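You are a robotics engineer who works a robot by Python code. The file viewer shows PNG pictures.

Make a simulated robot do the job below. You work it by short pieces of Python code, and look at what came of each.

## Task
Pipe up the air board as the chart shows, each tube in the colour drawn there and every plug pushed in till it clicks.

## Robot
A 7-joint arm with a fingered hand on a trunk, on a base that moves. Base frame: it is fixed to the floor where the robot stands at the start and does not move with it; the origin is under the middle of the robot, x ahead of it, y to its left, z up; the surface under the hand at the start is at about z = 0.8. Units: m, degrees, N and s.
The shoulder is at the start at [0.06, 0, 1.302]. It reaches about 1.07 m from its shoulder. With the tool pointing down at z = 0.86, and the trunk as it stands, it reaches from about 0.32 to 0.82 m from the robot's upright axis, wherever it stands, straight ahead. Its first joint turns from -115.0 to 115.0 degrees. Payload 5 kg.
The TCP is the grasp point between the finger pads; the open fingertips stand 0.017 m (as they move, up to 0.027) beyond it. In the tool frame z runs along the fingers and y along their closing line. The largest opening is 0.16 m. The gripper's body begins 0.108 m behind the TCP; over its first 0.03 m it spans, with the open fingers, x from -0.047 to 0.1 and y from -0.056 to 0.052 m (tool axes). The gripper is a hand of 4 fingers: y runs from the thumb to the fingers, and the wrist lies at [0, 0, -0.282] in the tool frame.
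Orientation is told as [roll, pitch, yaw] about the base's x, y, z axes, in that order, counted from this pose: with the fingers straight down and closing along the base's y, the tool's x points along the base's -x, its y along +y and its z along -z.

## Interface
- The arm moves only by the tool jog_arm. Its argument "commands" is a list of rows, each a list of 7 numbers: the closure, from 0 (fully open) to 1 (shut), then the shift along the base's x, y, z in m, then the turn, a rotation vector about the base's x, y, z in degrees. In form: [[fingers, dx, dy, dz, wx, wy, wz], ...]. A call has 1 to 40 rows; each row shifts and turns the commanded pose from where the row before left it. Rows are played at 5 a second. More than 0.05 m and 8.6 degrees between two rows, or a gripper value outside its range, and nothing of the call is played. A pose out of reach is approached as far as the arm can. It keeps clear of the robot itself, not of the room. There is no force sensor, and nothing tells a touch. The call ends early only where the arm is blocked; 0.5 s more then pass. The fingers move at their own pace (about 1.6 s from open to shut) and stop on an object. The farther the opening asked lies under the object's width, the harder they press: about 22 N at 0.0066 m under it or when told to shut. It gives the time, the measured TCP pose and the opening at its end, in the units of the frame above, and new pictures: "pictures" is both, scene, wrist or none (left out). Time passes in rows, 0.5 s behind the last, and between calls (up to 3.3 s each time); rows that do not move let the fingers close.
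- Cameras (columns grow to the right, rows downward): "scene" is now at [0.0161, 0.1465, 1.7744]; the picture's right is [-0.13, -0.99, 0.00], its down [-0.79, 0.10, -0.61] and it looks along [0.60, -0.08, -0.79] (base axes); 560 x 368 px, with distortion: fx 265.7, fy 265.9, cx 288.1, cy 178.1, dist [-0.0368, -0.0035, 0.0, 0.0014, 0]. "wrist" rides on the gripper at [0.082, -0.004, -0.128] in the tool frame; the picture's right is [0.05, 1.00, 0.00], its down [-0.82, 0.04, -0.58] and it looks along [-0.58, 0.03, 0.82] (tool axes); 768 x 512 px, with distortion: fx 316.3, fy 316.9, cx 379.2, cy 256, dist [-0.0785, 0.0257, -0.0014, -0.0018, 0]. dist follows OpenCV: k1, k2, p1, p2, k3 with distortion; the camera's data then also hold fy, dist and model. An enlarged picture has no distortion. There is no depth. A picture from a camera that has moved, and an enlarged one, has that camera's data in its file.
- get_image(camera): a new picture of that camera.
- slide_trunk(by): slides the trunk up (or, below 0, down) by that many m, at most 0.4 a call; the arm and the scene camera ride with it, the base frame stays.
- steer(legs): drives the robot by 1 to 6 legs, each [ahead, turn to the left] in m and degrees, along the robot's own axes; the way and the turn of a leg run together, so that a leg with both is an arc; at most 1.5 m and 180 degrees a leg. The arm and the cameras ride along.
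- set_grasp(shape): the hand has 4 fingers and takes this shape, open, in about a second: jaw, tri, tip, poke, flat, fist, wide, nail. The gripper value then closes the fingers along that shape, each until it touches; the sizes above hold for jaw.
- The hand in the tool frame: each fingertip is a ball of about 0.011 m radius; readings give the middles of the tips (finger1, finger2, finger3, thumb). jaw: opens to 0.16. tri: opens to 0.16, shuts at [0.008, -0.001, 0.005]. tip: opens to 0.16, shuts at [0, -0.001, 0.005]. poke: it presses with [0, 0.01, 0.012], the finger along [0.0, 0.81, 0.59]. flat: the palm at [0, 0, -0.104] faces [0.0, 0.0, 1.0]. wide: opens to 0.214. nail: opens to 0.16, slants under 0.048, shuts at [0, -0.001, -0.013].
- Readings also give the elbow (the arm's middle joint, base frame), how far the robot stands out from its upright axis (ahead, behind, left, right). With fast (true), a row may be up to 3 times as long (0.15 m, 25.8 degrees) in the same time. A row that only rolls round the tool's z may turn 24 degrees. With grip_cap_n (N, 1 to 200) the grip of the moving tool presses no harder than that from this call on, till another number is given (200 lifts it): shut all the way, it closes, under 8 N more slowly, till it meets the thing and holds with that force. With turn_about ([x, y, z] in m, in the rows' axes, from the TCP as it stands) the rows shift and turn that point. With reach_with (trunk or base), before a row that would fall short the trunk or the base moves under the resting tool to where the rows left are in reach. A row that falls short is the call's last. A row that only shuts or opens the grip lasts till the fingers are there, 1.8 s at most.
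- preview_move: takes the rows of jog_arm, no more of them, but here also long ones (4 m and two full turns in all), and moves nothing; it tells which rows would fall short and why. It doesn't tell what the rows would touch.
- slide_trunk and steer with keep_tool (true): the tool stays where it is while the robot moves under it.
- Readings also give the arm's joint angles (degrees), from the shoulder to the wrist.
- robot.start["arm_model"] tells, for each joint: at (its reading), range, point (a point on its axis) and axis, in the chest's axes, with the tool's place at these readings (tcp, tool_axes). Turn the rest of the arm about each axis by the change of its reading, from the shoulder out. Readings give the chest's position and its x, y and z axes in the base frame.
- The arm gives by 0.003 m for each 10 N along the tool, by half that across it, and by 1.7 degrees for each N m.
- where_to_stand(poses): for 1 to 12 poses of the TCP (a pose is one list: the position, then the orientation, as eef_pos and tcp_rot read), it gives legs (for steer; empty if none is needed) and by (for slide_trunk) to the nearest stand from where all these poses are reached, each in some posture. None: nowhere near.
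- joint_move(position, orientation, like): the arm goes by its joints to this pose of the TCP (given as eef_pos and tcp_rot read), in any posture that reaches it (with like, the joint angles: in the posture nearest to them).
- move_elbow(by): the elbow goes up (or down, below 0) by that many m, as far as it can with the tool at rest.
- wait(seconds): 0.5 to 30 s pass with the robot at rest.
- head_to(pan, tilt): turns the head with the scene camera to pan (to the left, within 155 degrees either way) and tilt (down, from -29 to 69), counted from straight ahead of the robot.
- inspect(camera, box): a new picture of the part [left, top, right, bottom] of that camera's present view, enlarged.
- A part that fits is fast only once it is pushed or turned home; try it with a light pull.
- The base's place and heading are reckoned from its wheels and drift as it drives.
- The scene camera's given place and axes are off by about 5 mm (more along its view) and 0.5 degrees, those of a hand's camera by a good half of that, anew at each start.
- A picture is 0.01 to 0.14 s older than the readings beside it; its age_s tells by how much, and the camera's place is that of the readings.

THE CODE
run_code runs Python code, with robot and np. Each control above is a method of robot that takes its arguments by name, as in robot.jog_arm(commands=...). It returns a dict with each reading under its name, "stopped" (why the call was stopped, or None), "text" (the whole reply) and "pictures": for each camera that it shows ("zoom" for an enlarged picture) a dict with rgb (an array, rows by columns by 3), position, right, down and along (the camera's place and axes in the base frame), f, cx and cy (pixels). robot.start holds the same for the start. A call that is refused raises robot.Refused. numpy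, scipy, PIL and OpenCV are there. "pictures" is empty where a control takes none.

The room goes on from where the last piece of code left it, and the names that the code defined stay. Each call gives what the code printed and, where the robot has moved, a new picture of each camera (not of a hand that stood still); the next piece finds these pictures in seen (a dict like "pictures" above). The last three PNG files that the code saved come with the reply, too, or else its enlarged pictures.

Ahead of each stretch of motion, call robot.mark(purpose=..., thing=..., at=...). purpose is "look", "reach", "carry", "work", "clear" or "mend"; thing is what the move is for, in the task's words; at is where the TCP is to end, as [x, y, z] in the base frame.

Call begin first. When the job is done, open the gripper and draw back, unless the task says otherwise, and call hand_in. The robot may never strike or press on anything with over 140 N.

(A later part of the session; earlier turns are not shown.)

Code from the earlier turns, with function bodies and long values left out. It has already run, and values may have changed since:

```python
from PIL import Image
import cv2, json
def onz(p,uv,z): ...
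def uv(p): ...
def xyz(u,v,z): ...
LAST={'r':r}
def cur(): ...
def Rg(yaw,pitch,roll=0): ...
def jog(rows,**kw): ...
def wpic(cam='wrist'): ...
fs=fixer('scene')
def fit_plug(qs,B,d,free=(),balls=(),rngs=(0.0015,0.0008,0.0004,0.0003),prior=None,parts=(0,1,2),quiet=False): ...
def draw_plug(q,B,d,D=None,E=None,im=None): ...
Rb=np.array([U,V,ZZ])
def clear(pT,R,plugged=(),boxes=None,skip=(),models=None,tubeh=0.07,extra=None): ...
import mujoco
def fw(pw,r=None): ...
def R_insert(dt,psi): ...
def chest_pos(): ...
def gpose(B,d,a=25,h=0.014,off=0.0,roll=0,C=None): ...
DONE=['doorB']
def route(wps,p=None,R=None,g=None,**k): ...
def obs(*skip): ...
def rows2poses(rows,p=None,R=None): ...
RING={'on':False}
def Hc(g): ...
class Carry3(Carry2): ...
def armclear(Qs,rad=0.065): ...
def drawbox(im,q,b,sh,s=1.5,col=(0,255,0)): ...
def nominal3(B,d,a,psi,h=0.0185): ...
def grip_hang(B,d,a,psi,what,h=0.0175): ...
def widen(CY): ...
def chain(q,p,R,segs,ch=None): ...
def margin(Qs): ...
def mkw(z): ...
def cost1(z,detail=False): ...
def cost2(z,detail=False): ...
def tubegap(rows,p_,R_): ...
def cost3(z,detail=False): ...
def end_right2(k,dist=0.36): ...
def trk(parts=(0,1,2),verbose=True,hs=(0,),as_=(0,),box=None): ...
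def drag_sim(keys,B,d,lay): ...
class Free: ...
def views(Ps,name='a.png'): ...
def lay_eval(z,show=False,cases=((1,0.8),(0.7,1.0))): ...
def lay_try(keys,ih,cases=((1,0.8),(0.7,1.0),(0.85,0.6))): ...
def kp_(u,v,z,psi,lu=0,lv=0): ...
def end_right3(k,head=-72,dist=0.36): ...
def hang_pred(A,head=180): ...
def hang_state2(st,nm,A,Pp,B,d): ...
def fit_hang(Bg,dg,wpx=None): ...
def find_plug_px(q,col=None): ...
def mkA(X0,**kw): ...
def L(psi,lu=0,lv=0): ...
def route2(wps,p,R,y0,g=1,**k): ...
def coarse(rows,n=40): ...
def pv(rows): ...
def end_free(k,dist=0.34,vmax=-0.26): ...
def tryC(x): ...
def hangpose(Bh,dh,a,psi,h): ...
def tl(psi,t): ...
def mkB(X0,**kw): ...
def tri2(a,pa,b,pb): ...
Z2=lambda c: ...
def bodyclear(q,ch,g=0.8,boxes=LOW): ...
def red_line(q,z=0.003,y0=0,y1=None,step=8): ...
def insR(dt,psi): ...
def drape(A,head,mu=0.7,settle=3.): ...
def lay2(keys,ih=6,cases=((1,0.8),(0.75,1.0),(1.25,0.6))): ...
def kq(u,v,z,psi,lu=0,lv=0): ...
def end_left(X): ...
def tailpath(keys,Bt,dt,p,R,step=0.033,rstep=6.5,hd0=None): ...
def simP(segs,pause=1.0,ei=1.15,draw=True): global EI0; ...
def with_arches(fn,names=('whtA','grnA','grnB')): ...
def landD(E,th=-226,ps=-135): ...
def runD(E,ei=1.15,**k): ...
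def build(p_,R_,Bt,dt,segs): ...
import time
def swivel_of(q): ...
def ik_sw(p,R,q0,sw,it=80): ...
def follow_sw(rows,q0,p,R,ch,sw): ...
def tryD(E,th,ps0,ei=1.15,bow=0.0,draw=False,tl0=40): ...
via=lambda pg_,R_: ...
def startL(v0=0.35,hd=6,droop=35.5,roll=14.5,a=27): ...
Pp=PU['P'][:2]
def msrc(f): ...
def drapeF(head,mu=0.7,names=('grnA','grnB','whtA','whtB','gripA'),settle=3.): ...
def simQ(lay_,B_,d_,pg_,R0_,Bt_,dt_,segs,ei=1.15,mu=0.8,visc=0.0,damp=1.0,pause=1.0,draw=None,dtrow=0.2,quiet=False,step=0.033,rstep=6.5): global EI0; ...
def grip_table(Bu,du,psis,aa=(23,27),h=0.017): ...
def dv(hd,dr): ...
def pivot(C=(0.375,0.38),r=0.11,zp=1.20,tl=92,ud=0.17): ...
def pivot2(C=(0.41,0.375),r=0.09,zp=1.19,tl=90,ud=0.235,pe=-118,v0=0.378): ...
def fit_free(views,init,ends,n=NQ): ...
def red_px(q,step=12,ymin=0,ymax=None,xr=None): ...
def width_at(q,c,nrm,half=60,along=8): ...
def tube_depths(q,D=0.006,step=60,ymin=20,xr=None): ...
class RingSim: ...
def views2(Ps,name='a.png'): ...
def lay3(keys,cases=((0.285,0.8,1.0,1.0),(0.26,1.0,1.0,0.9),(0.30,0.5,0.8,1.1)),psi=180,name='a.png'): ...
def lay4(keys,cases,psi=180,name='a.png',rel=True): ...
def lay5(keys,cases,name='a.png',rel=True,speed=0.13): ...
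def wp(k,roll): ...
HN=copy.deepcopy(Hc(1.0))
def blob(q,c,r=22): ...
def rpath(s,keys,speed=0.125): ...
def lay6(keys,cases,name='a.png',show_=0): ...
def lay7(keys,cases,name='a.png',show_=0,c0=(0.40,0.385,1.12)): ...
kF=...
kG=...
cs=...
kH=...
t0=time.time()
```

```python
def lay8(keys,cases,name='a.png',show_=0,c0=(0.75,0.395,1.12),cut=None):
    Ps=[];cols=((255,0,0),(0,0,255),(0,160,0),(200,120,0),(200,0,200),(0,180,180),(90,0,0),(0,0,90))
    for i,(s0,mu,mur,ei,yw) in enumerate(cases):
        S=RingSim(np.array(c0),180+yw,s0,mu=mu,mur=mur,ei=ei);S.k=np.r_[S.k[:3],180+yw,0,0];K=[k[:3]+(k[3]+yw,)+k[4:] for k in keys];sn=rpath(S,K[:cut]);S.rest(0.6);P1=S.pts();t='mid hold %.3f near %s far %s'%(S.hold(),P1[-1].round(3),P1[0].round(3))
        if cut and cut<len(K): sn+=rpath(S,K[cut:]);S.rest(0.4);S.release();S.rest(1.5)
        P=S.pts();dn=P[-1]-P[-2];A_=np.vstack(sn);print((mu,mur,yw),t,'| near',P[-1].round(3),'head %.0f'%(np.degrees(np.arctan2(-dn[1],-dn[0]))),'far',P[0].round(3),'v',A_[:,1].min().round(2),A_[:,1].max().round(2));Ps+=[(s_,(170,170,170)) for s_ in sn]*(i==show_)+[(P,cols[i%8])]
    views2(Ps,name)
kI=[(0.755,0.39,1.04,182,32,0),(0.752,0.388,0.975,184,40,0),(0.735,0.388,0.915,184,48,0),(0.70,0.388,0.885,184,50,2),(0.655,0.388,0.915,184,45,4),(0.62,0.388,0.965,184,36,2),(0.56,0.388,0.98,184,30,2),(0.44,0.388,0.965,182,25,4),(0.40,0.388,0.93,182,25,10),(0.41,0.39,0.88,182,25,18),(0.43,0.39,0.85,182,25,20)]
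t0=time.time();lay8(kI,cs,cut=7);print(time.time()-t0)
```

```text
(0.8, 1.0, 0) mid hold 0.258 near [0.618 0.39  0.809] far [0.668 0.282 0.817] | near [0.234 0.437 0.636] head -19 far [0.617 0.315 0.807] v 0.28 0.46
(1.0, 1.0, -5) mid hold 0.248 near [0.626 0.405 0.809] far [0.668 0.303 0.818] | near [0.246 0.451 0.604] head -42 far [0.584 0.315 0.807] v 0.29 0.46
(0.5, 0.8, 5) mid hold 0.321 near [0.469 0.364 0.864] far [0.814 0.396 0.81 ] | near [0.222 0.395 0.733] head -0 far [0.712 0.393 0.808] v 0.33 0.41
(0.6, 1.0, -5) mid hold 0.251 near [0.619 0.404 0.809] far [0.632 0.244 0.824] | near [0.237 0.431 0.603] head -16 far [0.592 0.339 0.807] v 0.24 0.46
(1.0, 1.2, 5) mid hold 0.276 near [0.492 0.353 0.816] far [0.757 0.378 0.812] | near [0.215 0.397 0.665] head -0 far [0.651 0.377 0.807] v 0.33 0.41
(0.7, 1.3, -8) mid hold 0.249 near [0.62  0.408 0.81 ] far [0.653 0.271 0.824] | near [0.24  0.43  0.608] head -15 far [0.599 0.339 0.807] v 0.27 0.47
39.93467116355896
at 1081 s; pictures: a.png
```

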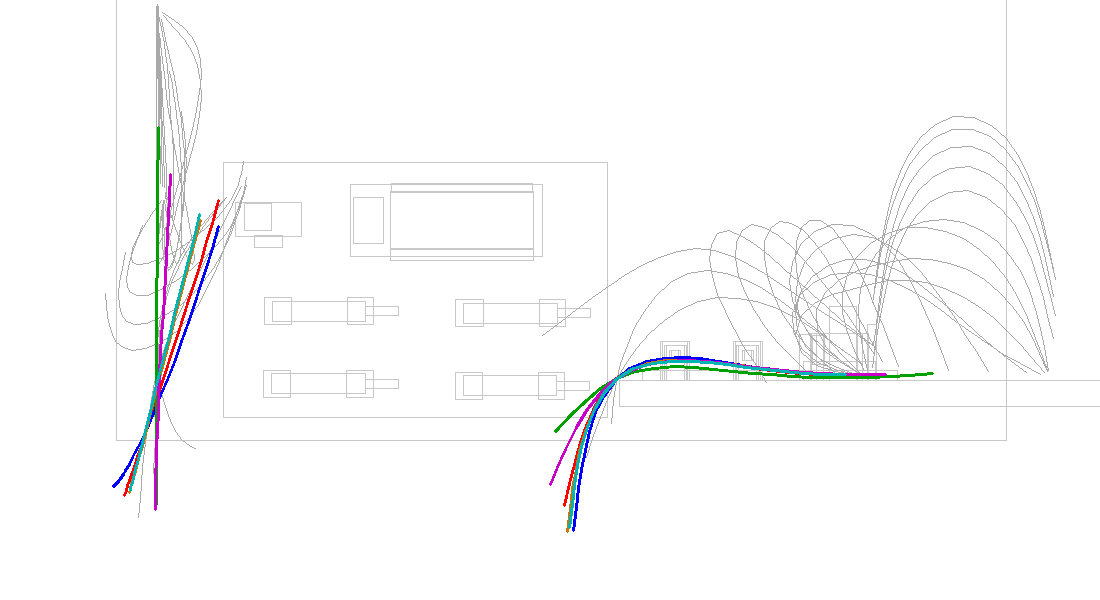

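```python
_fx=mujoco.MjModel.from_xml_string
import re as _re
class RingSim2(RingSim):
    def __init__(s,*a,**k):
        RingSim.__init__(s,*a,**k);m=s.m
        for g in range(m.ngeom):
            if abs(m.geom_size[g,0]-0.007)<1e-6 and m.geom_type[g]==mujoco.mjtGeom.mjGEOM_CAPSULE: m.geom_type[g]=mujoco.mjtGeom.mjGEOM_CYLINDER;m.geom_size[g,1]=0.011;m.geom_rbound[g]=0.0135
        m.opt.disableflags|=int(mujoco.mjtDisableBit.mjDSBL_MIDPHASE)
def lay9(keys,cases,name='a.png',show_=0,c0=(0.39,0.385,1.08),cut=None,cls=RingSim2):
    Ps=[];cols=((255,0,0),(0,0,255),(0,160,0),(200,120,0),(200,0,200),(0,180,180),(90,0,0),(0,0,90))
    for i,(s0,mu,mur,ei,yw) in enumerate(cases):
        S=cls(np.array(c0),180+yw,s0,mu=mu,mur=mur,ei=ei);S.k=np.r_[S.k[:3],180+yw,0,0];K=[k[:3]+(k[3]+yw,)+k[4:] for k in keys];sn=rpath(S,K[:cut]);S.rest(0.6);P1=S.pts();t='mid hold %.3f near %s far %s'%(S.hold(),P1[-1].round(3),P1[0].round(3))
        if cut and cut<len(K): sn+=rpath(S,K[cut:]);S.rest(0.4);S.release();S.rest(1.5)
        P=S.pts();dn=P[-1]-P[-2];A_=np.vstack(sn);print((mu,mur,yw),t,'| near',P[-1].round(3),'head %.0f'%(np.degrees(np.arctan2(-dn[1],-dn[0]))),'far',P[0].round(3),'v',A_[:,1].min().round(2),A_[:,1].max().round(2));Ps+=[(s_,(170,170,170)) for s_ in sn]*(i==show_)+[(P,cols[i%8])]
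    views2(Ps,name)
kJ=[(0.37,0.385,1.03,180,10,0),(0.355,0.385,0.965,180,10,0),(0.37,0.385,0.925,180,12,0),(0.44,0.385,0.915,180,15,4),(0.53,0.385,0.93,180,22,6),(0.605,0.385,0.945,180,28,6),(0.65,0.385,0.90,182,30,12),(0.68,0.385,0.845,184,30,12)]
t0=time.time();lay9(kJ,cs,cut=6);print(time.time()-t0)
```

```text
(0.8, 1.0, 0) mid hold 0.120 near [0.282 0.387 0.791] far [0.731 0.388 0.893] | near [0.28  0.388 0.801] head 0 far [0.799 0.393 0.808] v 0.38 0.39
(1.0, 1.0, -5) mid hold 0.107 near [0.282 0.391 0.787] far [0.7   0.385 0.863] | near [0.279 0.387 0.801] head -4 far [0.797 0.387 0.808] v 0.37 0.4
(0.5, 0.8, 5) mid hold 0.120 near [0.282 0.382 0.791] far [0.73  0.388 0.891] | near [0.278 0.383 0.802] head 1 far [0.798 0.396 0.808] v 0.37 0.4
(0.6, 1.0, -5) mid hold 0.119 near [0.282 0.392 0.79 ] far [0.732 0.385 0.894] | near [0.279 0.394 0.801] head -1 far [0.799 0.393 0.808] v 0.37 0.4
(1.0, 1.2, 5) mid hold 0.119 near [0.282 0.381 0.79 ] far [0.724 0.391 0.883] | near [0.279 0.379 0.802] head 1 far [0.799 0.391 0.808] v 0.37 0.4
(0.7, 1.3, -8) mid hold 0.120 near [0.282 0.397 0.793] far [0.718 0.36  0.878] | near [0.28  0.4   0.801] head -0 far [0.799 0.388 0.808] v 0.36 0.4
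40.675588846206665
at 1081 s; pictures: a.png
```

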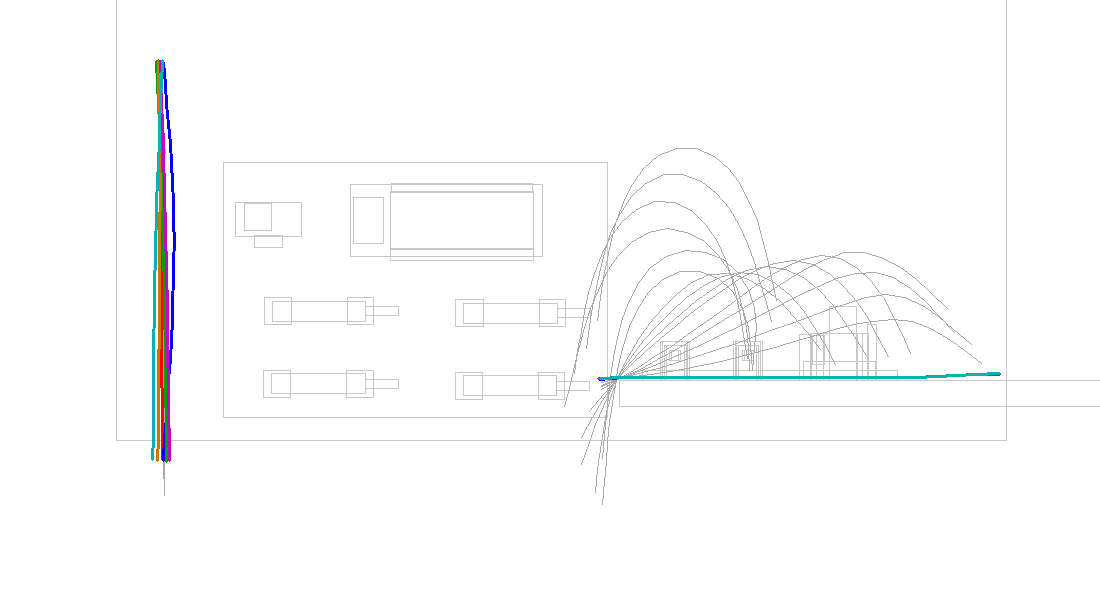

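```python
kK=[(0.37,0.385,1.03,180,10,0),(0.355,0.385,0.965,180,10,0),(0.37,0.385,0.925,180,12,0),(0.44,0.385,0.915,180,15,4),(0.515,0.385,0.928,180,20,8),(0.55,0.386,0.91,178,20,16),(0.565,0.388,0.885,176,20,22)]
t0=time.time();lay9(kK,cs,cut=5);lay9(kK,cs[:3],cut=5,cls=RingSim,name='b.png');print(time.time()-t0)
```

```text
(0.8, 1.0, 0) mid hold 0.140 near [0.262 0.387 0.736] far [0.629 0.386 0.824] | near [0.218 0.391 0.672] head 4 far [0.661 0.391 0.807] v 0.38 0.39
(1.0, 1.0, -5) mid hold 0.111 near [0.255 0.391 0.708] far [0.611 0.384 0.846] | near [0.227 0.392 0.659] head 2 far [0.653 0.395 0.807] v 0.37 0.4
(0.5, 0.8, 5) mid hold 0.162 near [0.271 0.38  0.756] far [0.645 0.397 0.812] | near [0.223 0.381 0.744] head 3 far [0.72  0.402 0.808] v 0.37 0.4
(0.6, 1.0, -5) mid hold 0.158 near [0.268 0.393 0.751] far [0.635 0.377 0.812] | near [0.224 0.401 0.732] head -2 far [0.713 0.383 0.808] v 0.37 0.4
(1.0, 1.2, 5) mid hold 0.115 near [0.253 0.378 0.713] far [0.619 0.389 0.847] | near [0.213 0.38  0.678] head 6 far [0.664 0.396 0.807] v 0.37 0.4
(0.7, 1.3, -8) mid hold 0.129 near [0.262 0.397 0.722] far [0.61  0.376 0.827] | near [0.219 0.399 0.696] head 0 far [0.682 0.388 0.808] v 0.36 0.4
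(0.8, 1.0, 0) mid hold 0.140 near [0.262 0.387 0.736] far [0.629 0.386 0.824] | near [0.218 0.392 0.673] head 2 far [0.662 0.39  0.808] v 0.38 0.39
(1.0, 1.0, -5) mid hold 0.111 near [0.255 0.391 0.708] far [0.611 0.384 0.846] | near [0.226 0.394 0.66 ] head 0 far [0.653 0.395 0.807] v 0.37 0.4
(0.5, 0.8, 5) mid hold 0.162 near [0.271 0.38  0.756] far [0.645 0.397 0.812] | near [0.223 0.381 0.744] head 3 far [0.72  0.401 0.808] v 0.37 0.4
44.25028896331787
at 1081 s; pictures: a.png, b.png
```

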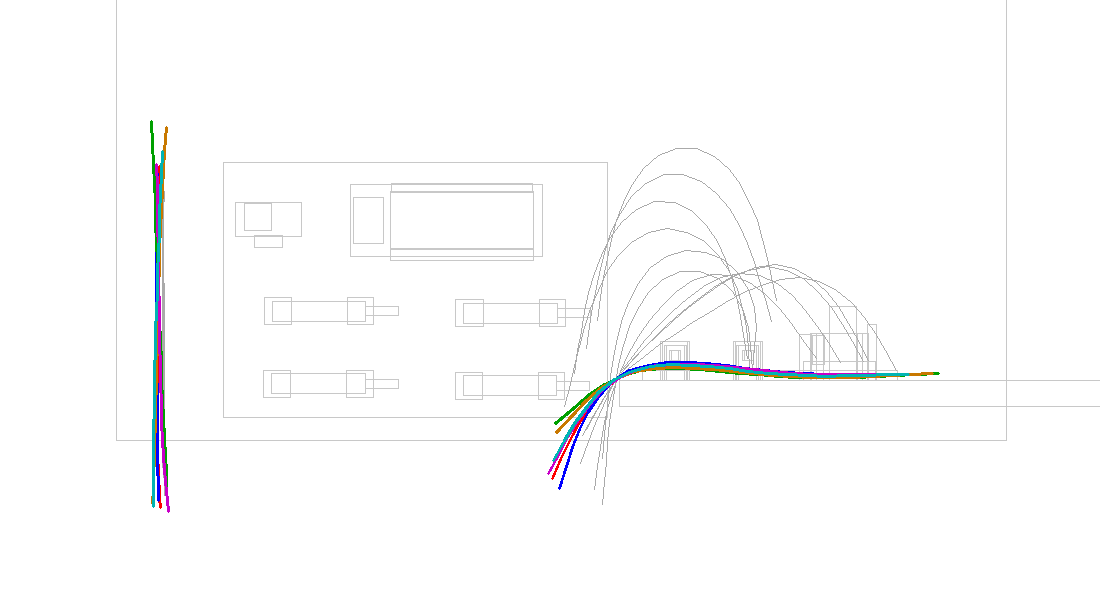

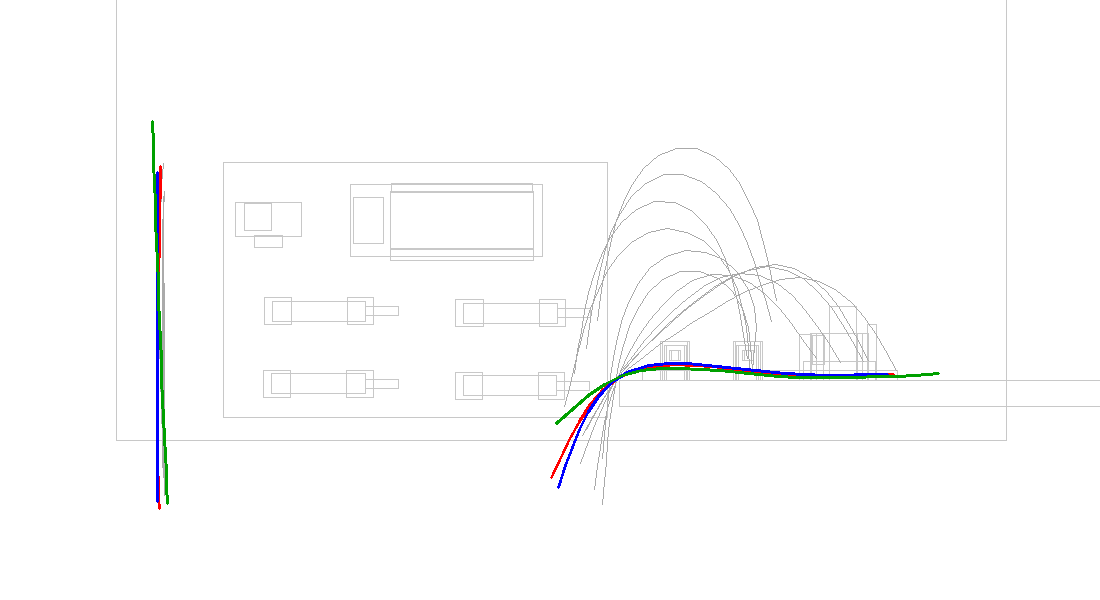

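```python
lay9(kK,((0.22,0.5,0.5,1.0,0),(0.22,0.9,0.5,1.0,0)),cut=5)
kL=[(0.56,0.392,1.10,188,26,0),(0.385,0.385,1.06,191,12,0),(0.358,0.385,0.965,191,10,0),(0.37,0.385,0.925,190,12,0),(0.44,0.385,0.915,188,15,4),(0.53,0.385,0.932,186,21,8)]
wp6=lambda k:(xyz(*k[:3]),Rg(k[3]+18,k[4],k[5]),1)
p,R=cur();rowsa=route([wp6(k) for k in kL[:2]]+[wp6((0.365,0.385,1.025,191,10,0))],step=0.035,rstep=5);pu_,Ru_=rows2poses(rowsa,p,R)[-1]
rowsb=route([wp6(k) for k in kL[2:]],p=Rb.T@pu_,R=Rb.T@Ru_,step=0.022,rstep=5);print(len(rowsa),len(rowsb))
def hchk(rows,p=None,R=None,Ms=None):
    if p is None: p,R=cur()
    PS=rows2poses(rows,p,R);T_=obs()
    for M_ in Ms or (HN,Hc(1.0)):
        o=[clear(a_,Rb.T@b_,DONE,models=[M_]) for a_,b_ in PS];A_=np.vstack(list(M_.values()));print(' '.join('%d'%round(c[0]*1e3) for c in o),min(o)[1:],'| tubes',min(int(1e3*(np.linalg.norm((a_+A_[:,:3]@b_.T)[:,None]-T_[None],axis=2).min(1)-A_[:,3]).min()) for a_,b_ in PS))
hchk(rowsa+rowsb)
if pv(rowsa+rowsb):
    robot.mark(purpose='mend',thing='red tube onto the left strip of the table',at=list(map(float,xyz(*kL[-1][:3]))));r=jog(rowsa+[[1,0,0,0,0,0,0]]*2)
```

```text
(0.5, 0.5, 0) mid hold 0.139 near [0.263 0.386 0.736] far [0.625 0.387 0.821] | near [0.22  0.387 0.702] head 2 far [0.688 0.396 0.808] v 0.38 0.39
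(0.9, 0.5, 0) mid hold 0.096 near [0.255 0.385 0.682] far [0.628 0.389 0.899] | near [0.218 0.384 0.67 ] head 3 far [0.658 0.398 0.807] v 0.38 0.39
13 14
226 211 200 193 190 179 164 156 152 149 134 112 98 89 72 55 39 27 18 17 26 29 29 19 20 32 40 ('f3', 'plug viceA') | tubes 26
231 217 207 202 198 184 170 162 159 156 142 119 104 95 76 57 39 21 5 3 17 21 21 10 14 28 37 ('f3', 'plug viceA') | tubes 13
27 every row is in reach
t 1086.1 stop None uvz [0.3654 0.383  1.0244] rot [0.2, 10.1, -150.8] open 0.0 q [-44.4, 33.9, 25.9, 113.1, -48.8, 38.9, 148.7] chest [-0.0752, 0.0016, 1.286]
at 1086 s; pictures: scene, wrist, a.png
```

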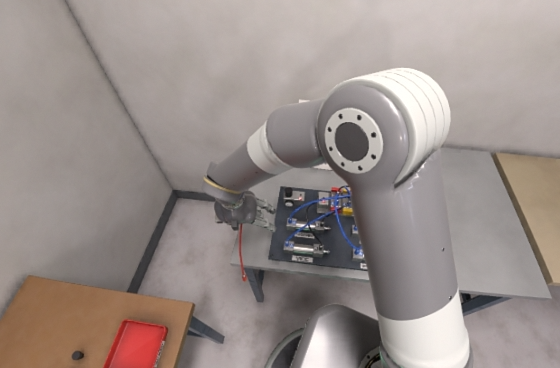

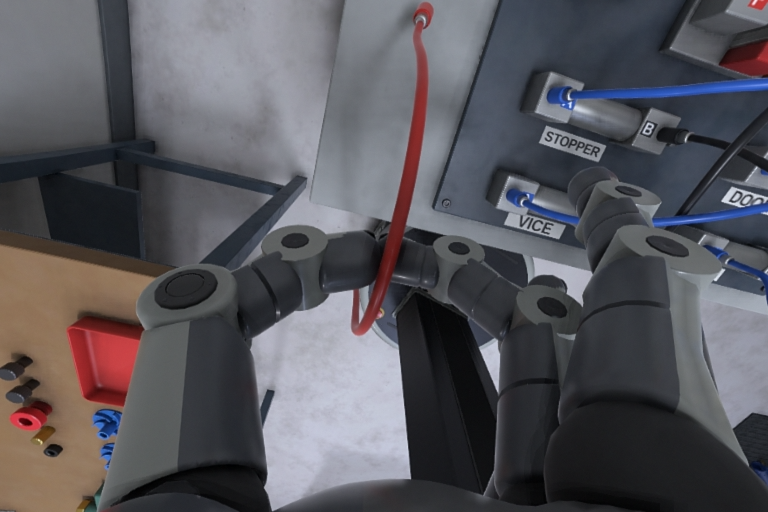

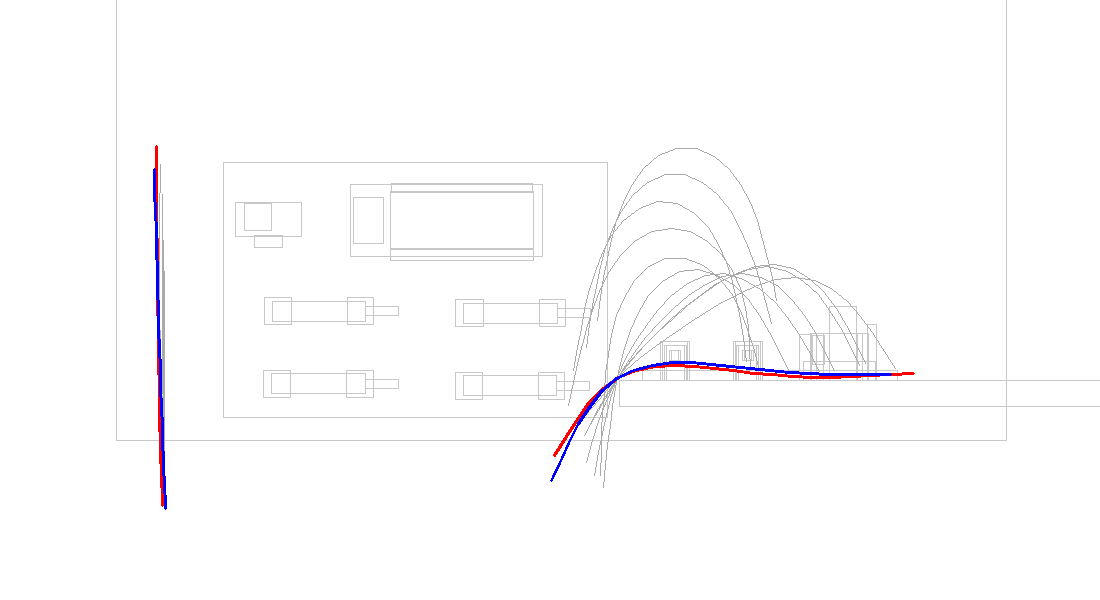

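```python
w=fw(wpic());s_=fs(robot.get_image(camera='scene')['pictures']['scene'])
print('near',uv(onz(s_,blob(s_,(244,277),6),0.84)).round(3),'far',uv(onz(w,blob(w,(424,13),12),0.862)).round(3),LAST['r']['fingertips'])
kL2=[(0.358,0.387,0.965,191,10,3),(0.37,0.388,0.925,190,12,7),(0.44,0.388,0.915,188,15,8),(0.53,0.386,0.932,186,21,8)]
rowsb=route([wp6(k) for k in kL2],step=0.022,rstep=5);hchk(rowsb)
```

```text
near [0.257 0.387 0.84 ] far [0.492 0.375 0.862] [[0.0299, 0.0955, 0.0051], [-0.0006, 0.0063, -0.0097], [-0.0291, 0.094, 0.0042], [0.0005, -0.0104, -0.0133]]
89 74 59 45 33 24 22 30 36 32 22 23 33 40 ('f3', 'plug viceA') | tubes 33
95 79 62 47 32 18 14 23 31 25 16 17 29 37 ('f3', 'plug viceA') | tubes 23
at 1089 s; pictures: none, as the robot has not moved
```

```python
if pv(rowsb): r=jog(rowsb+[[1,0,0,0,0,0,0]])
```

```text
14 every row is in reach
t 1093.9 stop None uvz [0.529  0.3887 0.9325] rot [8.7, 20.6, -152.7] open 0.0 q [-53.7, 53.9, 9.9, 90.0, -62.1, 39.5, 156.2] chest [-0.0755, 0.0007, 1.2858]
at 1094 s; pictures: scene, wrist
```

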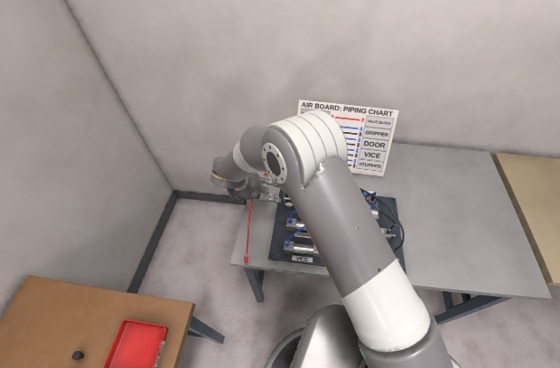

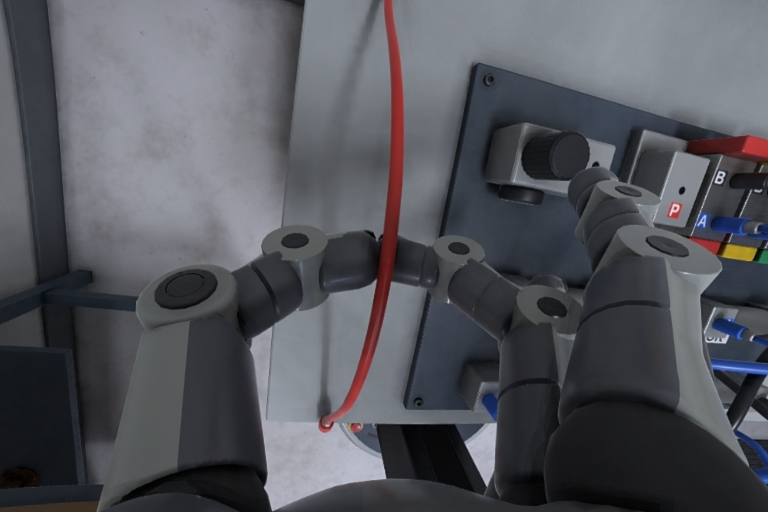

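```python
zs=fs(robot.inspect(camera='scene',box=[180,160,350,272])['pictures']['zoom']);zw=fw(robot.inspect(camera='wrist',box=[264,380,392,465])['pictures']['zoom'])
Image.fromarray(zs['rgb']).save('a.png');Image.fromarray(zw['rgb']).save('b.png')
o=[]
for box in ([330,0,458,100],[330,100,458,200]):
    z=fw(robot.inspect(camera='wrist',box=box)['pictures']['zoom']);t_=tube_depths(z,D=0.0059,step=120);p,R=cur();print([uv(p+R@x[:3]).round(3).tolist() for x in t_])
```

```text
[[0.673, 0.388, 0.838], [0.647, 0.388, 0.868], [0.626, 0.388, 0.891], [0.609, 0.387, 0.908]]
[[0.592, 0.387, 0.924], [0.58, 0.387, 0.933], [0.57, 0.387, 0.939], [0.56, 0.387, 0.944]]
at 1098 s; pictures: a.png, b.png
```

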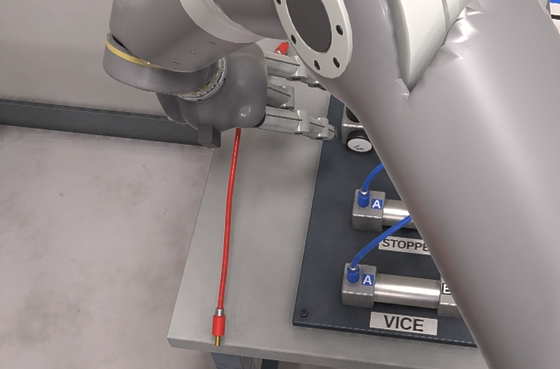

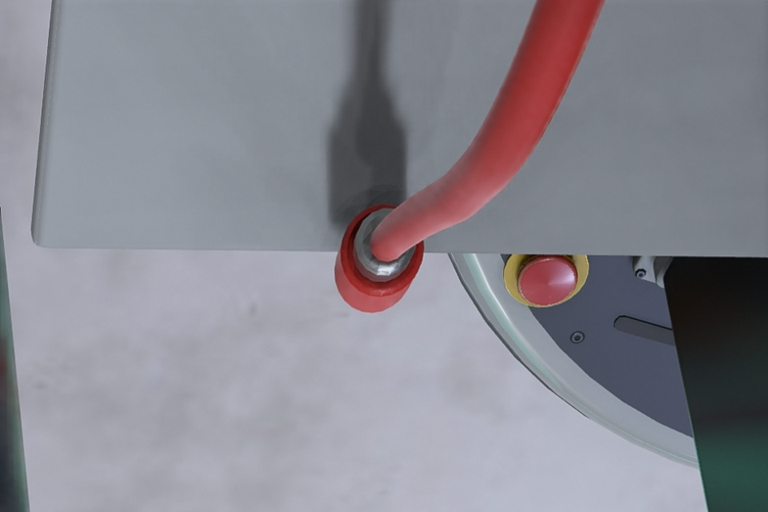

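```python
rows=route([wp6((0.522,0.388,0.88,184,18,14))],step=0.016,rstep=4);hchk(rows)
if pv(rows):
    r=jog(rows+[[1,0,0,0,0,0,0]]);zs=fs(robot.inspect(camera='scene',box=[170,160,350,280])['pictures']['zoom']);Image.fromarray(zs['rgb']).save('a.png')
```

```text
39 35 34 26 23 ('f1', 'knob') | tubes 39
35 28 22 20 19 ('f3', 'plug stopA') | tubes 26
5 every row is in reach
t 1101.2 stop None uvz [0.5236 0.3875 0.8799] rot [14.4, 17.6, -153.6] open 0.0 q [-56.8, 62.4, 8.4, 81.6, -60.8, 47.3, 152.8] chest [-0.0757, 0.0006, 1.2858]
at 1102 s; pictures: scene, wrist, a.png
```

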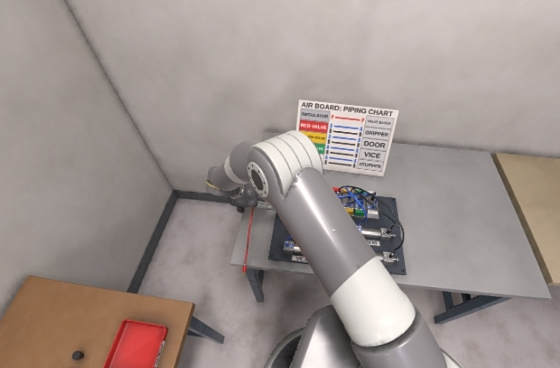

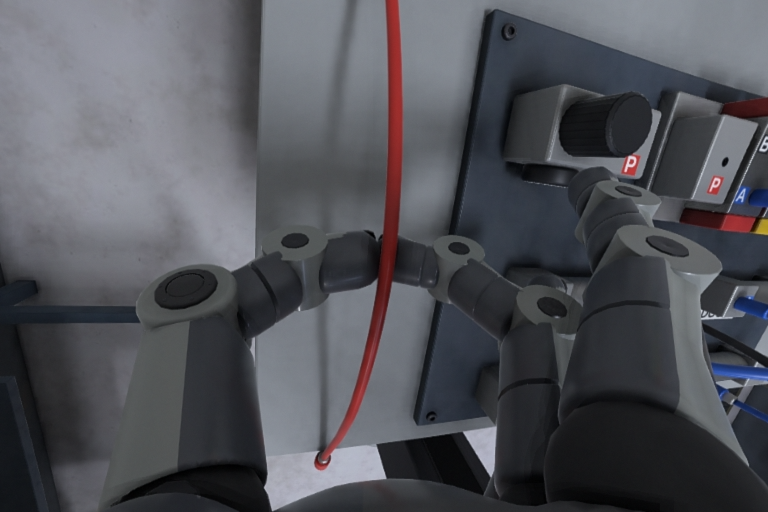

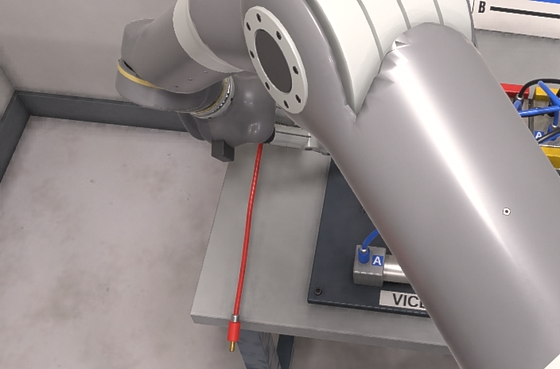

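```python
zs=fs(robot.inspect(camera='scene',box=[215,245,275,285])['pictures']['zoom']);zw=fw(robot.inspect(camera='wrist',box=[258,420,386,505])['pictures']['zoom'])
Image.fromarray(zs['rgb']).save('a.png');Image.fromarray(zw['rgb']).save('b.png')
def body_c(q):
    im=q['rgb'].astype(float);m=((im[...,0]-0.5*(im[...,1]+im[...,2]))>35).astype(np.uint8);D_=cv2.distanceTransform(m,cv2.DIST_L2,5);mm=D_>0.8*D_.max();yy,xx=np.where(mm);return xx.mean(),yy.mean()
c1,c2=body_c(zs),blob(zw,(378,250),45);print(c1,c2,tri2(zs,c1,zw,c2))
```

```text
(np.float64(273.9349593495935), np.float64(217.3617886178862)) (np.float64(379.97102186070157), np.float64(256.6459074733096)) (array([0.292, 0.393, 0.804]), 0.003)
at 1104 s; pictures: a.png, b.png
```

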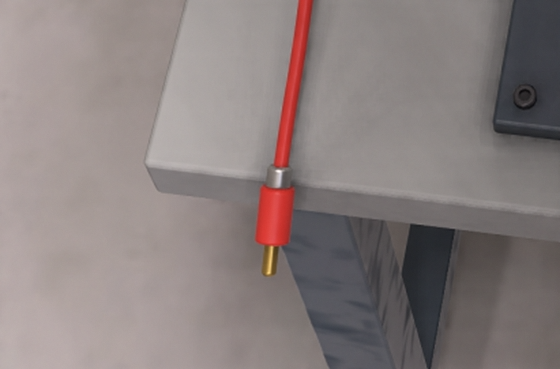

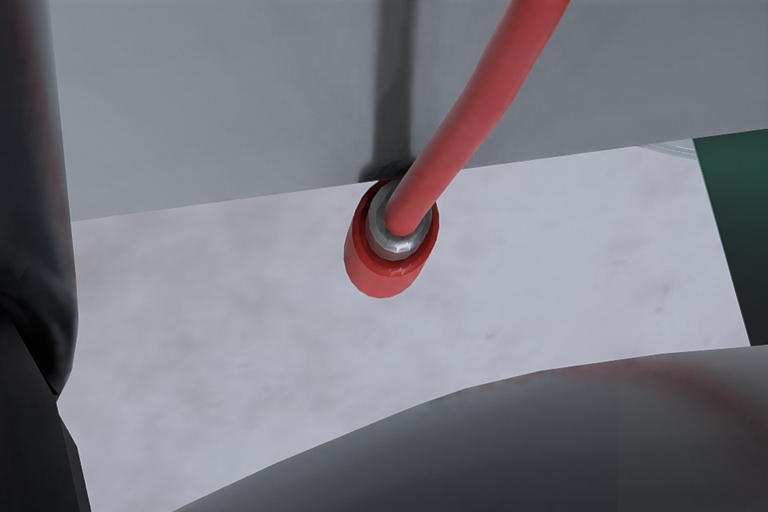

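```python
rows=route([wp6((0.50,0.389,0.875,184,17,16)),wp6((0.487,0.39,0.852,184,16,18))],step=0.014,rstep=4);hchk(rows)
if pv(rows):
    r=jog(rows+[[1,0,0,0,0,0,0]]);zs=fs(robot.inspect(camera='scene',box=[200,230,290,290])['pictures']['zoom']);Image.fromarray(zs['rgb']).save('a.png')
```

```text
26 26 26 26 25 ('f3', 'plug stopA') | tubes 33
15 11 12 14 15 ('f3', 'plug stopA') | tubes 20
5 every row is in reach
t 1107.4 stop None uvz [0.4865 0.3896 0.8528] rot [18.8, 15.4, -152.9] open 0.0 q [-61.0, 65.7, 7.3, 80.2, -60.6, 51.7, 153.1] chest [-0.0757, 0.0007, 1.2858]
at 1108 s; pictures: scene, wrist, a.png
```

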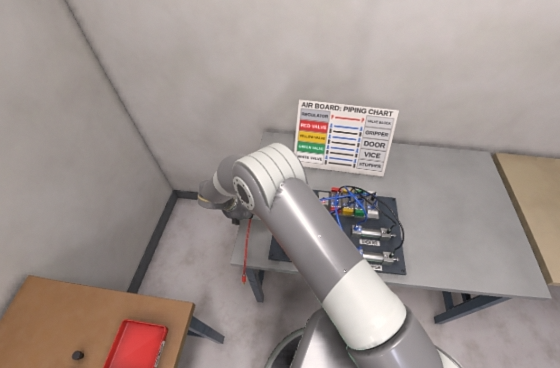

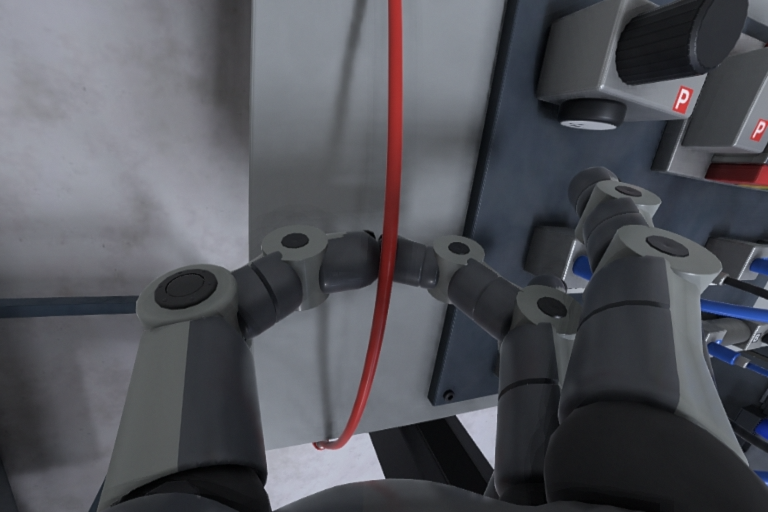

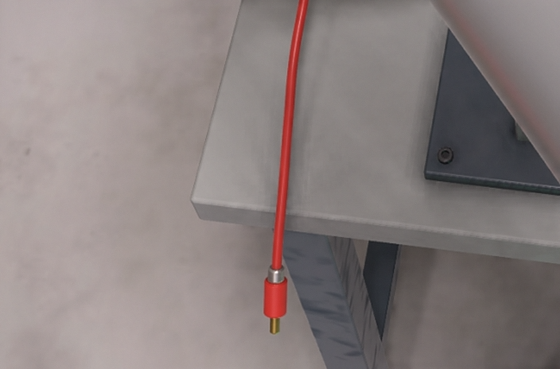

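```python
rows=route([wp6((0.488,0.391,0.826,184,14,20))],step=0.014,rstep=4);hchk(rows,Ms=(HN,Hc(1.0),Hc(0.86)))
robot.mark(purpose='clear',thing='red tube laid on the left strip',at=list(map(float,xyz(0.47,0.39,0.93))))
if pv(rows):
    r=jog(rows+[[0.86,0,0,0,0,0,0]]*3);RING['on']=False
    zs=fs(robot.inspect(camera='scene',box=[200,230,290,290])['pictures']['zoom']);Image.fromarray(zs['rgb']).save('a.png')
```

```text
21 7 ('thumb', 'table') | tubes 47
15 7 ('thumb', 'table') | tubes 28
15 3 ('thumb', 'table') | tubes 28
2 every row is in reach
t 1110.2 stop None uvz [0.4873 0.39   0.8241] rot [20.7, 13.1, -153.2] open 0.0214 q [-61.1, 70.8, 7.5, 73.9, -59.3, 55.8, 148.7] chest [-0.0757, 0.0008, 1.2858]
at 1111 s; pictures: scene, wrist, a.png
```

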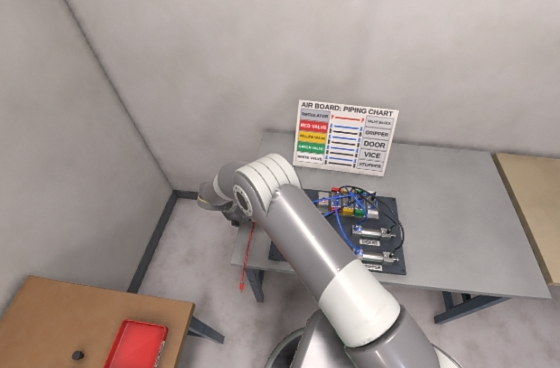

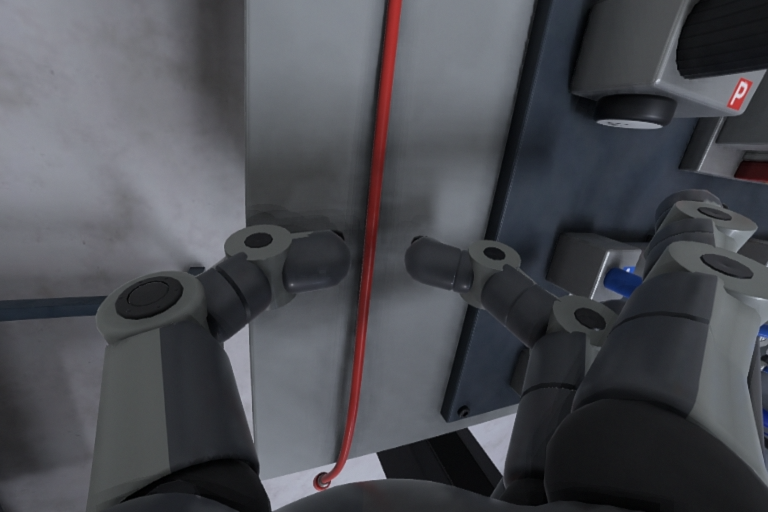

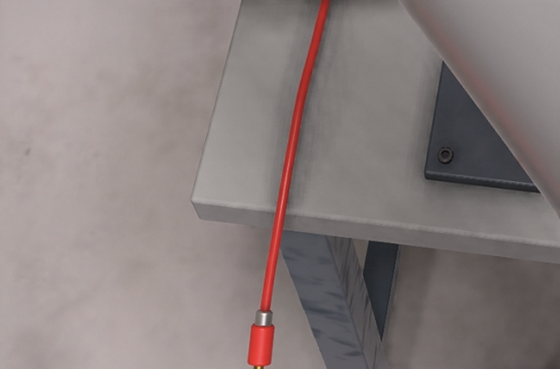

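```python
c0_=body_c(zs)
zs2=fs(robot.inspect(camera='scene',box=[200,230,290,290])['pictures']['zoom']);print(c0_,body_c(zs2))
zs=fs(robot.inspect(camera='scene',box=[212,260,272,300])['pictures']['zoom']);zw=fw(robot.inspect(camera='wrist',box=[258,427,386,512])['pictures']['zoom'])
Image.fromarray(zs['rgb']).save('a.png');Image.fromarray(zw['rgb']).save('b.png')
c1,c2=body_c(zs),blob(zw,(378,325),45);print(c1,c2,tri2(zs,c1,zw,c2))
w=fw(wpic());print([uv(onz(w,px,0.803)).round(3).tolist() for px in((395,2),(381,130),(369,260),(356,380))])
```

```text
(np.float64(260.25), np.float64(346.3611111111111)) (np.float64(251.32323232323233), np.float64(342.4343434343434))
(np.float64(264.4728033472803), np.float64(238.94560669456067)) (np.float64(380.02019543973944), np.float64(322.3954397394137)) (array([0.239, 0.398, 0.771]), 0.004)
[[0.59, 0.385, 0.803], [0.536, 0.386, 0.803], [0.469, 0.385, 0.803], [0.385, 0.385, 0.803]]
at 1112 s; pictures: a.png, b.png
```

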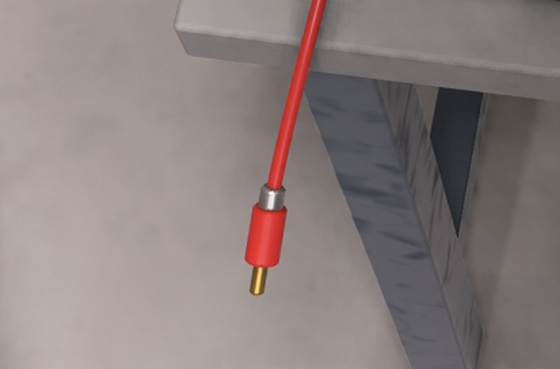

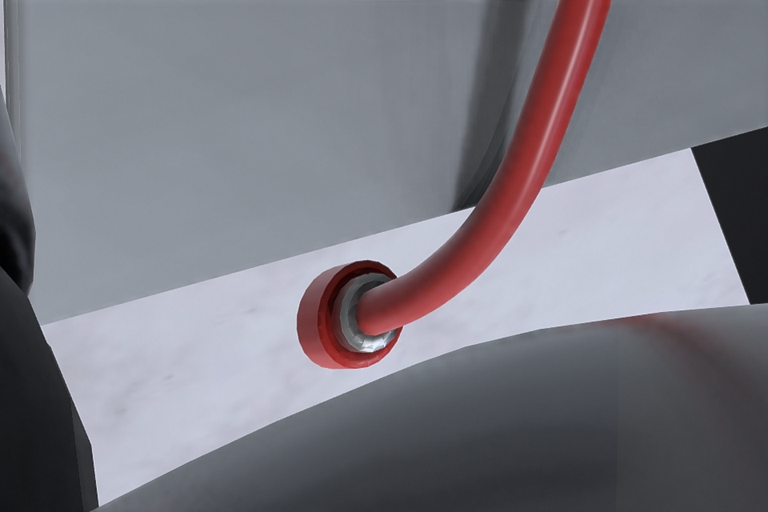

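```python
d=Rb.T@dv(170,35);B=xyz(0.239,0.398,0.771)+0.011*d
B,d,D_,E_=fit_plug([zs,zw],B,d,rngs=(0.003,0.002,0.001,0.0005),quiet=True);print(uv(B),Rb@d,np.degrees(np.arctan2((Rb@d)[1],(Rb@d)[0])),np.degrees(np.arcsin(-d[2])))
Image.fromarray(np.hstack([draw_plug(zs,B,d,None,None),draw_plug(zw,B,d,None,None)[100:469]])).save('fit.png')
for a in(24,27):
    o=[]
    for ro in(5,10,14,18,22,26):
        pg,Rgp=gpose(B,d,a,h=0.017,roll=ro);c=clear(uv(pg),Rgp,DONE,models=[Hc(0.93),Hc(0.84)]);o.append('%d:%d%s'%(ro,round(c[0]*1e3),c[1][:2]))
    print(a,o)
pg,Rgp=gpose(B,d,27,h=0.017,roll=16);Bt0,dt0=Rgp.T@(B-pg),Rgp.T@d;ch=chest_pos()
def pivot3(C=(0.385,0.38),r=0.095,zp=1.195,tl=96,pe=-118):
    C=np.array(C);f=lambda h,rr:tuple(C-rr*np.array([np.cos(np.radians(h)),np.sin(np.radians(h))]))
    k=[(0.222,0.398,0.82,-8,84,22),(0.212,0.398,0.93,-8,92,58),(0.205,0.40,1.06,-10,tl,79),(0.205,0.42,zp-0.02,-22,tl,68)]
    k2=[(*f(h,rr),zp,h,tl,h+90) for h,rr in((-55,r+0.025),(-105,r),(-160,r))]
    P0=np.array(f(-200,r+0.01));g=lambda t:tuple(P0+(Pp-P0)*t)
    k3=[(*g(0.0),zp-0.015,pe-88,86,pe+2),(*g(0.3),1.115,pe-90,70,pe),(*g(0.62),1.025,pe-88,48,pe+2),(*g(0.88),0.945,pe-88,24,pe+2),(*g(0.98),0.902,pe-90,8,pe),(*Pp,0.884,pe-90,0,pe)]
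    return k,k2,k3
k1,k2,k3=pivot3();RWs=build(pg,Rgp,Bt0,dt0,[k1+k2,k3]);print([len(x) for x in RWs])
for sw in (-15,0,15,35):
    q,ok=ik_sw(pg-ch,Rgp,(-57,67,0,96,-160,-49,70),sw);print('sw',sw,q.round(0))
    Q=follow_sw(RWs[0]+RWs[1],q,pg,Rgp,ch,sw);print(Q[1::6].round(0).astype(int)[:,:7].tolist(),Q[-1].round(0));print(margin([Q]))
```

```text
[0.2321 0.401  0.7635] [-0.8322  0.0531 -0.5519] 176.34894117895698 33.496366254781115
24 ['5:14f3', '10:14th', '14:11th', '18:7th', '22:3th', '26:-2th']
27 ['5:15f3', '10:17th', '14:13th', '18:10th', '22:6th', '26:2th']
[41, 23]
sw -15 [ -48.   71.   14.   93. -150.  -43.  112.]
[[-45, 75, 14, 87, -141, -56, 109], [-36, 80, 13, 83, -114, -89, 89], [-32, 73, 14, 94, -92, -110, 62], [-25, 49, 19, 119, -74, -103, 53], [-25, 44, 21, 130, -37, -94, 32], [-43, 42, 21, 138, 30, -113, 26], [-64, 45, 20, 124, 90, -122, 26], [-71, 54, 18, 99, 128, -134, 22], [-66, 59, 18, 79, 157, -141, 14], [-47, 54, 19, 90, 139, -93, -30], [-31, 66, 16, 69, 162, -83, -81]] [-29.  72.  16.  58. 172. -90. -90.   1.]
(array([ 40.,  60., 126.,   8.,  -8.,  13.,  61.]), np.float64(1.0))
sw 0 [ -59.   70.    0.   93. -126.  -50.   99.]
[[-56, 73, 0, 87, -121, -63, 100], [-46, 78, 0, 83, -97, -98, 86], [-43, 71, 0, 94, -75, -123, 64], [-42, 46, 0, 119, -57, -121, 59], [-45, 41, 0, 130, -23, -111, 46], [-65, 40, 0, 138, 37, -114, 41], [-83, 43, 0, 124, 90, -107, 26], [-86, 52, 0, 99, 127, -116, 12], [-78, 57, 0, 79, 157, -125, 0], [-60, 52, 0, 90, 146, -81, -40], [-40, 65, 0, 69, 175, -77, -91]] [-37.  71.   0.  58. 186. -86. -99.   1.]
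(array([ 26.,  57., 147.,   8., -22.,  32.,  71.]), np.float64(1.0))
sw 15 [ -71.   71.  -14.   93. -106.  -59.   92.]
[[-66, 75, -14, 87, -103, -72, 96], [-56, 80, -13, 83, -80, -110, 86], [-55, 73, -14, 94, -54, -141, 71], [-60, 49, -19, 119, -35, -144, 73], [-65, 44, -21, 130, -6, -128, 63], [-86, 42, -21, 138, 43, -113, 54], [-102, 45, -20, 124, 89, -92, 26], [-100, 54, -18, 99, 129, -100, 3], [-89, 59, -18, 79, 161, -112, -11], [-73, 54, -19, 90, 157, -71, -51], [-50, 66, -16, 69, 190, -73, -101]] [ -45.   72.  -16.   58.  201.  -84. -107.    1.]
(array([ 10.,  60., 126.,   8., -37.,  15.,  65.]), np.float64(1.0))
sw 35 [-85.  77. -32.  93. -83. -75.  91.]
[[-79, 80, -31, 87, -80, -88, 95], [-69, 84, -30, 83, -55, -128, 93], [-69, 78, -31, 94, -13, -173, 96], [-77, 56, -39, 119, 21, -191, 120], [-85, 54, -43, 130, 77, -207, 147], [-108, 52, -43, 138, 158, -251, 180], [-122, 55, -43, 124, 229, -288, 167], [-116, 61, -40, 99, 269, -279, 125], [-102, 65, -39, 79, 289, -261, 93], [-88, 61, -41, 90, 323, -298, 79], [-61, 71, -37, 69, 352, -286, 26]] [ -54.   76.  -36.   58.  353. -275.   14.    1.]
(array([ -10.,   70.,  104.,    8., -189., -138.,  -11.]), np.float64(0.0))
at 1112 s; pictures: fit.png
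```

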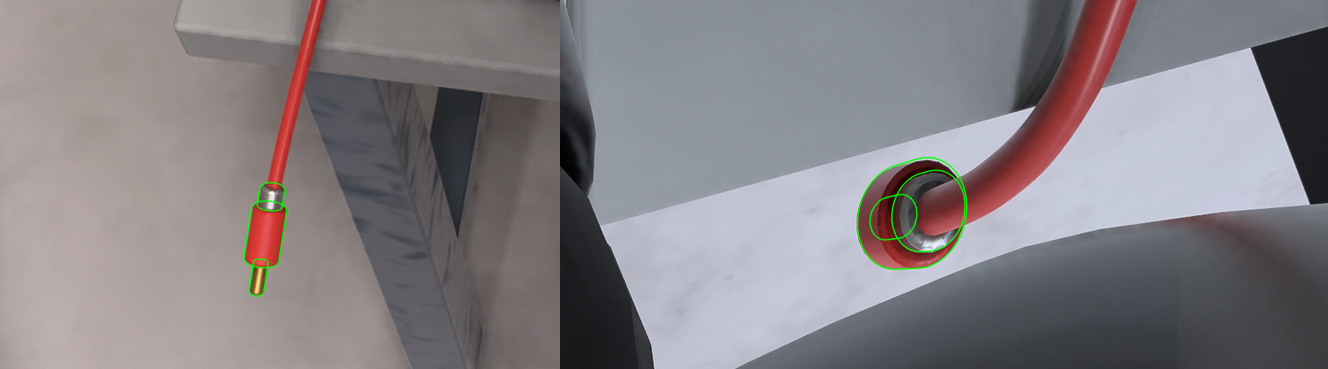

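```python
for chd in ((0,0,0),(0,0,-0.08),(0.06,0,0)):
  for ps in (-136,-128,-118):
    RI=R_insert(dt0,ps);pI=xyz(*Pp,0.861)-RI@Bt0;o=[]
    for sw in (0,-15,-30,-45,-60):
        q,ok=ik_sw(pI-ch-np.array(chd),RI,(-29,72,16,58,165,-90,-90),sw);o.append((sw,q[[2,3,4,5,6]].round(0).astype(int).tolist()))
    print(chd,ps,o)
RI=R_insert(dt0,-126);pI=xyz(*Pp,0.861)-RI@Bt0
for sw in(-20,-35,-50): armclear([ik_sw(pI-ch,RI,(-29,72,16,58,165,-90,-90),sw)[0]])
```

```text
(0, 0, 0) -136 [(0, [0, 47, 196, -95, -84]), (-15, [15, 47, 183, -98, -77]), (-30, [30, 47, 170, -102, -70]), (-45, [44, 47, 159, -108, -64]), (-60, [58, 47, 149, -116, -57])]
(0, 0, 0) -128 [(0, [0, 51, 192, -91, -91]), (-15, [15, 51, 178, -94, -83]), (-30, [30, 51, 166, -99, -76]), (-45, [44, 51, 155, -106, -69]), (-60, [58, 51, 145, -114, -62])]
(0, 0, 0) -118 [(0, [0, 57, 185, -84, -99]), (-15, [15, 57, 172, -89, -91]), (-30, [30, 57, 160, -95, -83]), (-45, [44, 57, 149, -102, -75]), (-60, [58, 57, 140, -112, -69])]
(0, 0, -0.08) -136 [(0, [0, 52, 198, -100, -83]), (-15, [16, 52, 186, -103, -75]), (-30, [31, 52, 174, -108, -68]), (-45, [46, 52, 164, -114, -60]), (-60, [60, 52, 156, -123, -52])]
(0, 0, -0.08) -128 [(0, [0, 56, 194, -95, -90]), (-15, [16, 56, 181, -99, -82]), (-30, [32, 56, 170, -104, -74]), (-45, [47, 56, 160, -112, -65]), (-60, [61, 56, 152, -121, -57])]
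(0, 0, -0.08) -118 [(0, [0, 61, 188, -89, -98]), (-15, [16, 61, 175, -94, -90]), (-30, [32, 61, 164, -100, -81]), (-45, [47, 61, 154, -109, -73]), (-60, [61, 61, 147, -119, -64])]
(0.06, 0, 0) -136 [(0, [0, 65, 192, -83, -84]), (-15, [16, 65, 178, -87, -75]), (-30, [30, 65, 166, -92, -66]), (-45, [45, 65, 156, -100, -57]), (-60, [58, 65, 148, -110, -49])]
(0.06, 0, 0) -128 [(0, [0, 68, 188, -80, -90]), (-15, [16, 68, 174, -84, -80]), (-30, [31, 68, 162, -91, -71]), (-45, [45, 68, 152, -99, -62]), (-60, [58, 68, 144, -109, -54])]
(0.06, 0, 0) -118 [(0, [0, 72, 182, -76, -97]), (-15, [16, 72, 168, -80, -87]), (-30, [31, 72, 157, -88, -77]), (-45, [45, 72, 147, -97, -68]), (-60, [58, 72, 140, -108, -60])]
 arm 124 | elbow [0.36 0.08 1.33] wrist [0.67 0.23 1.13]
 arm 113 | elbow [0.37 0.05 1.32] wrist [0.67 0.23 1.13]
 arm 99 | elbow [0.37 0.02 1.29] wrist [0.67 0.23 1.13]
at 1112 s; pictures: none, as the robot has not moved
```

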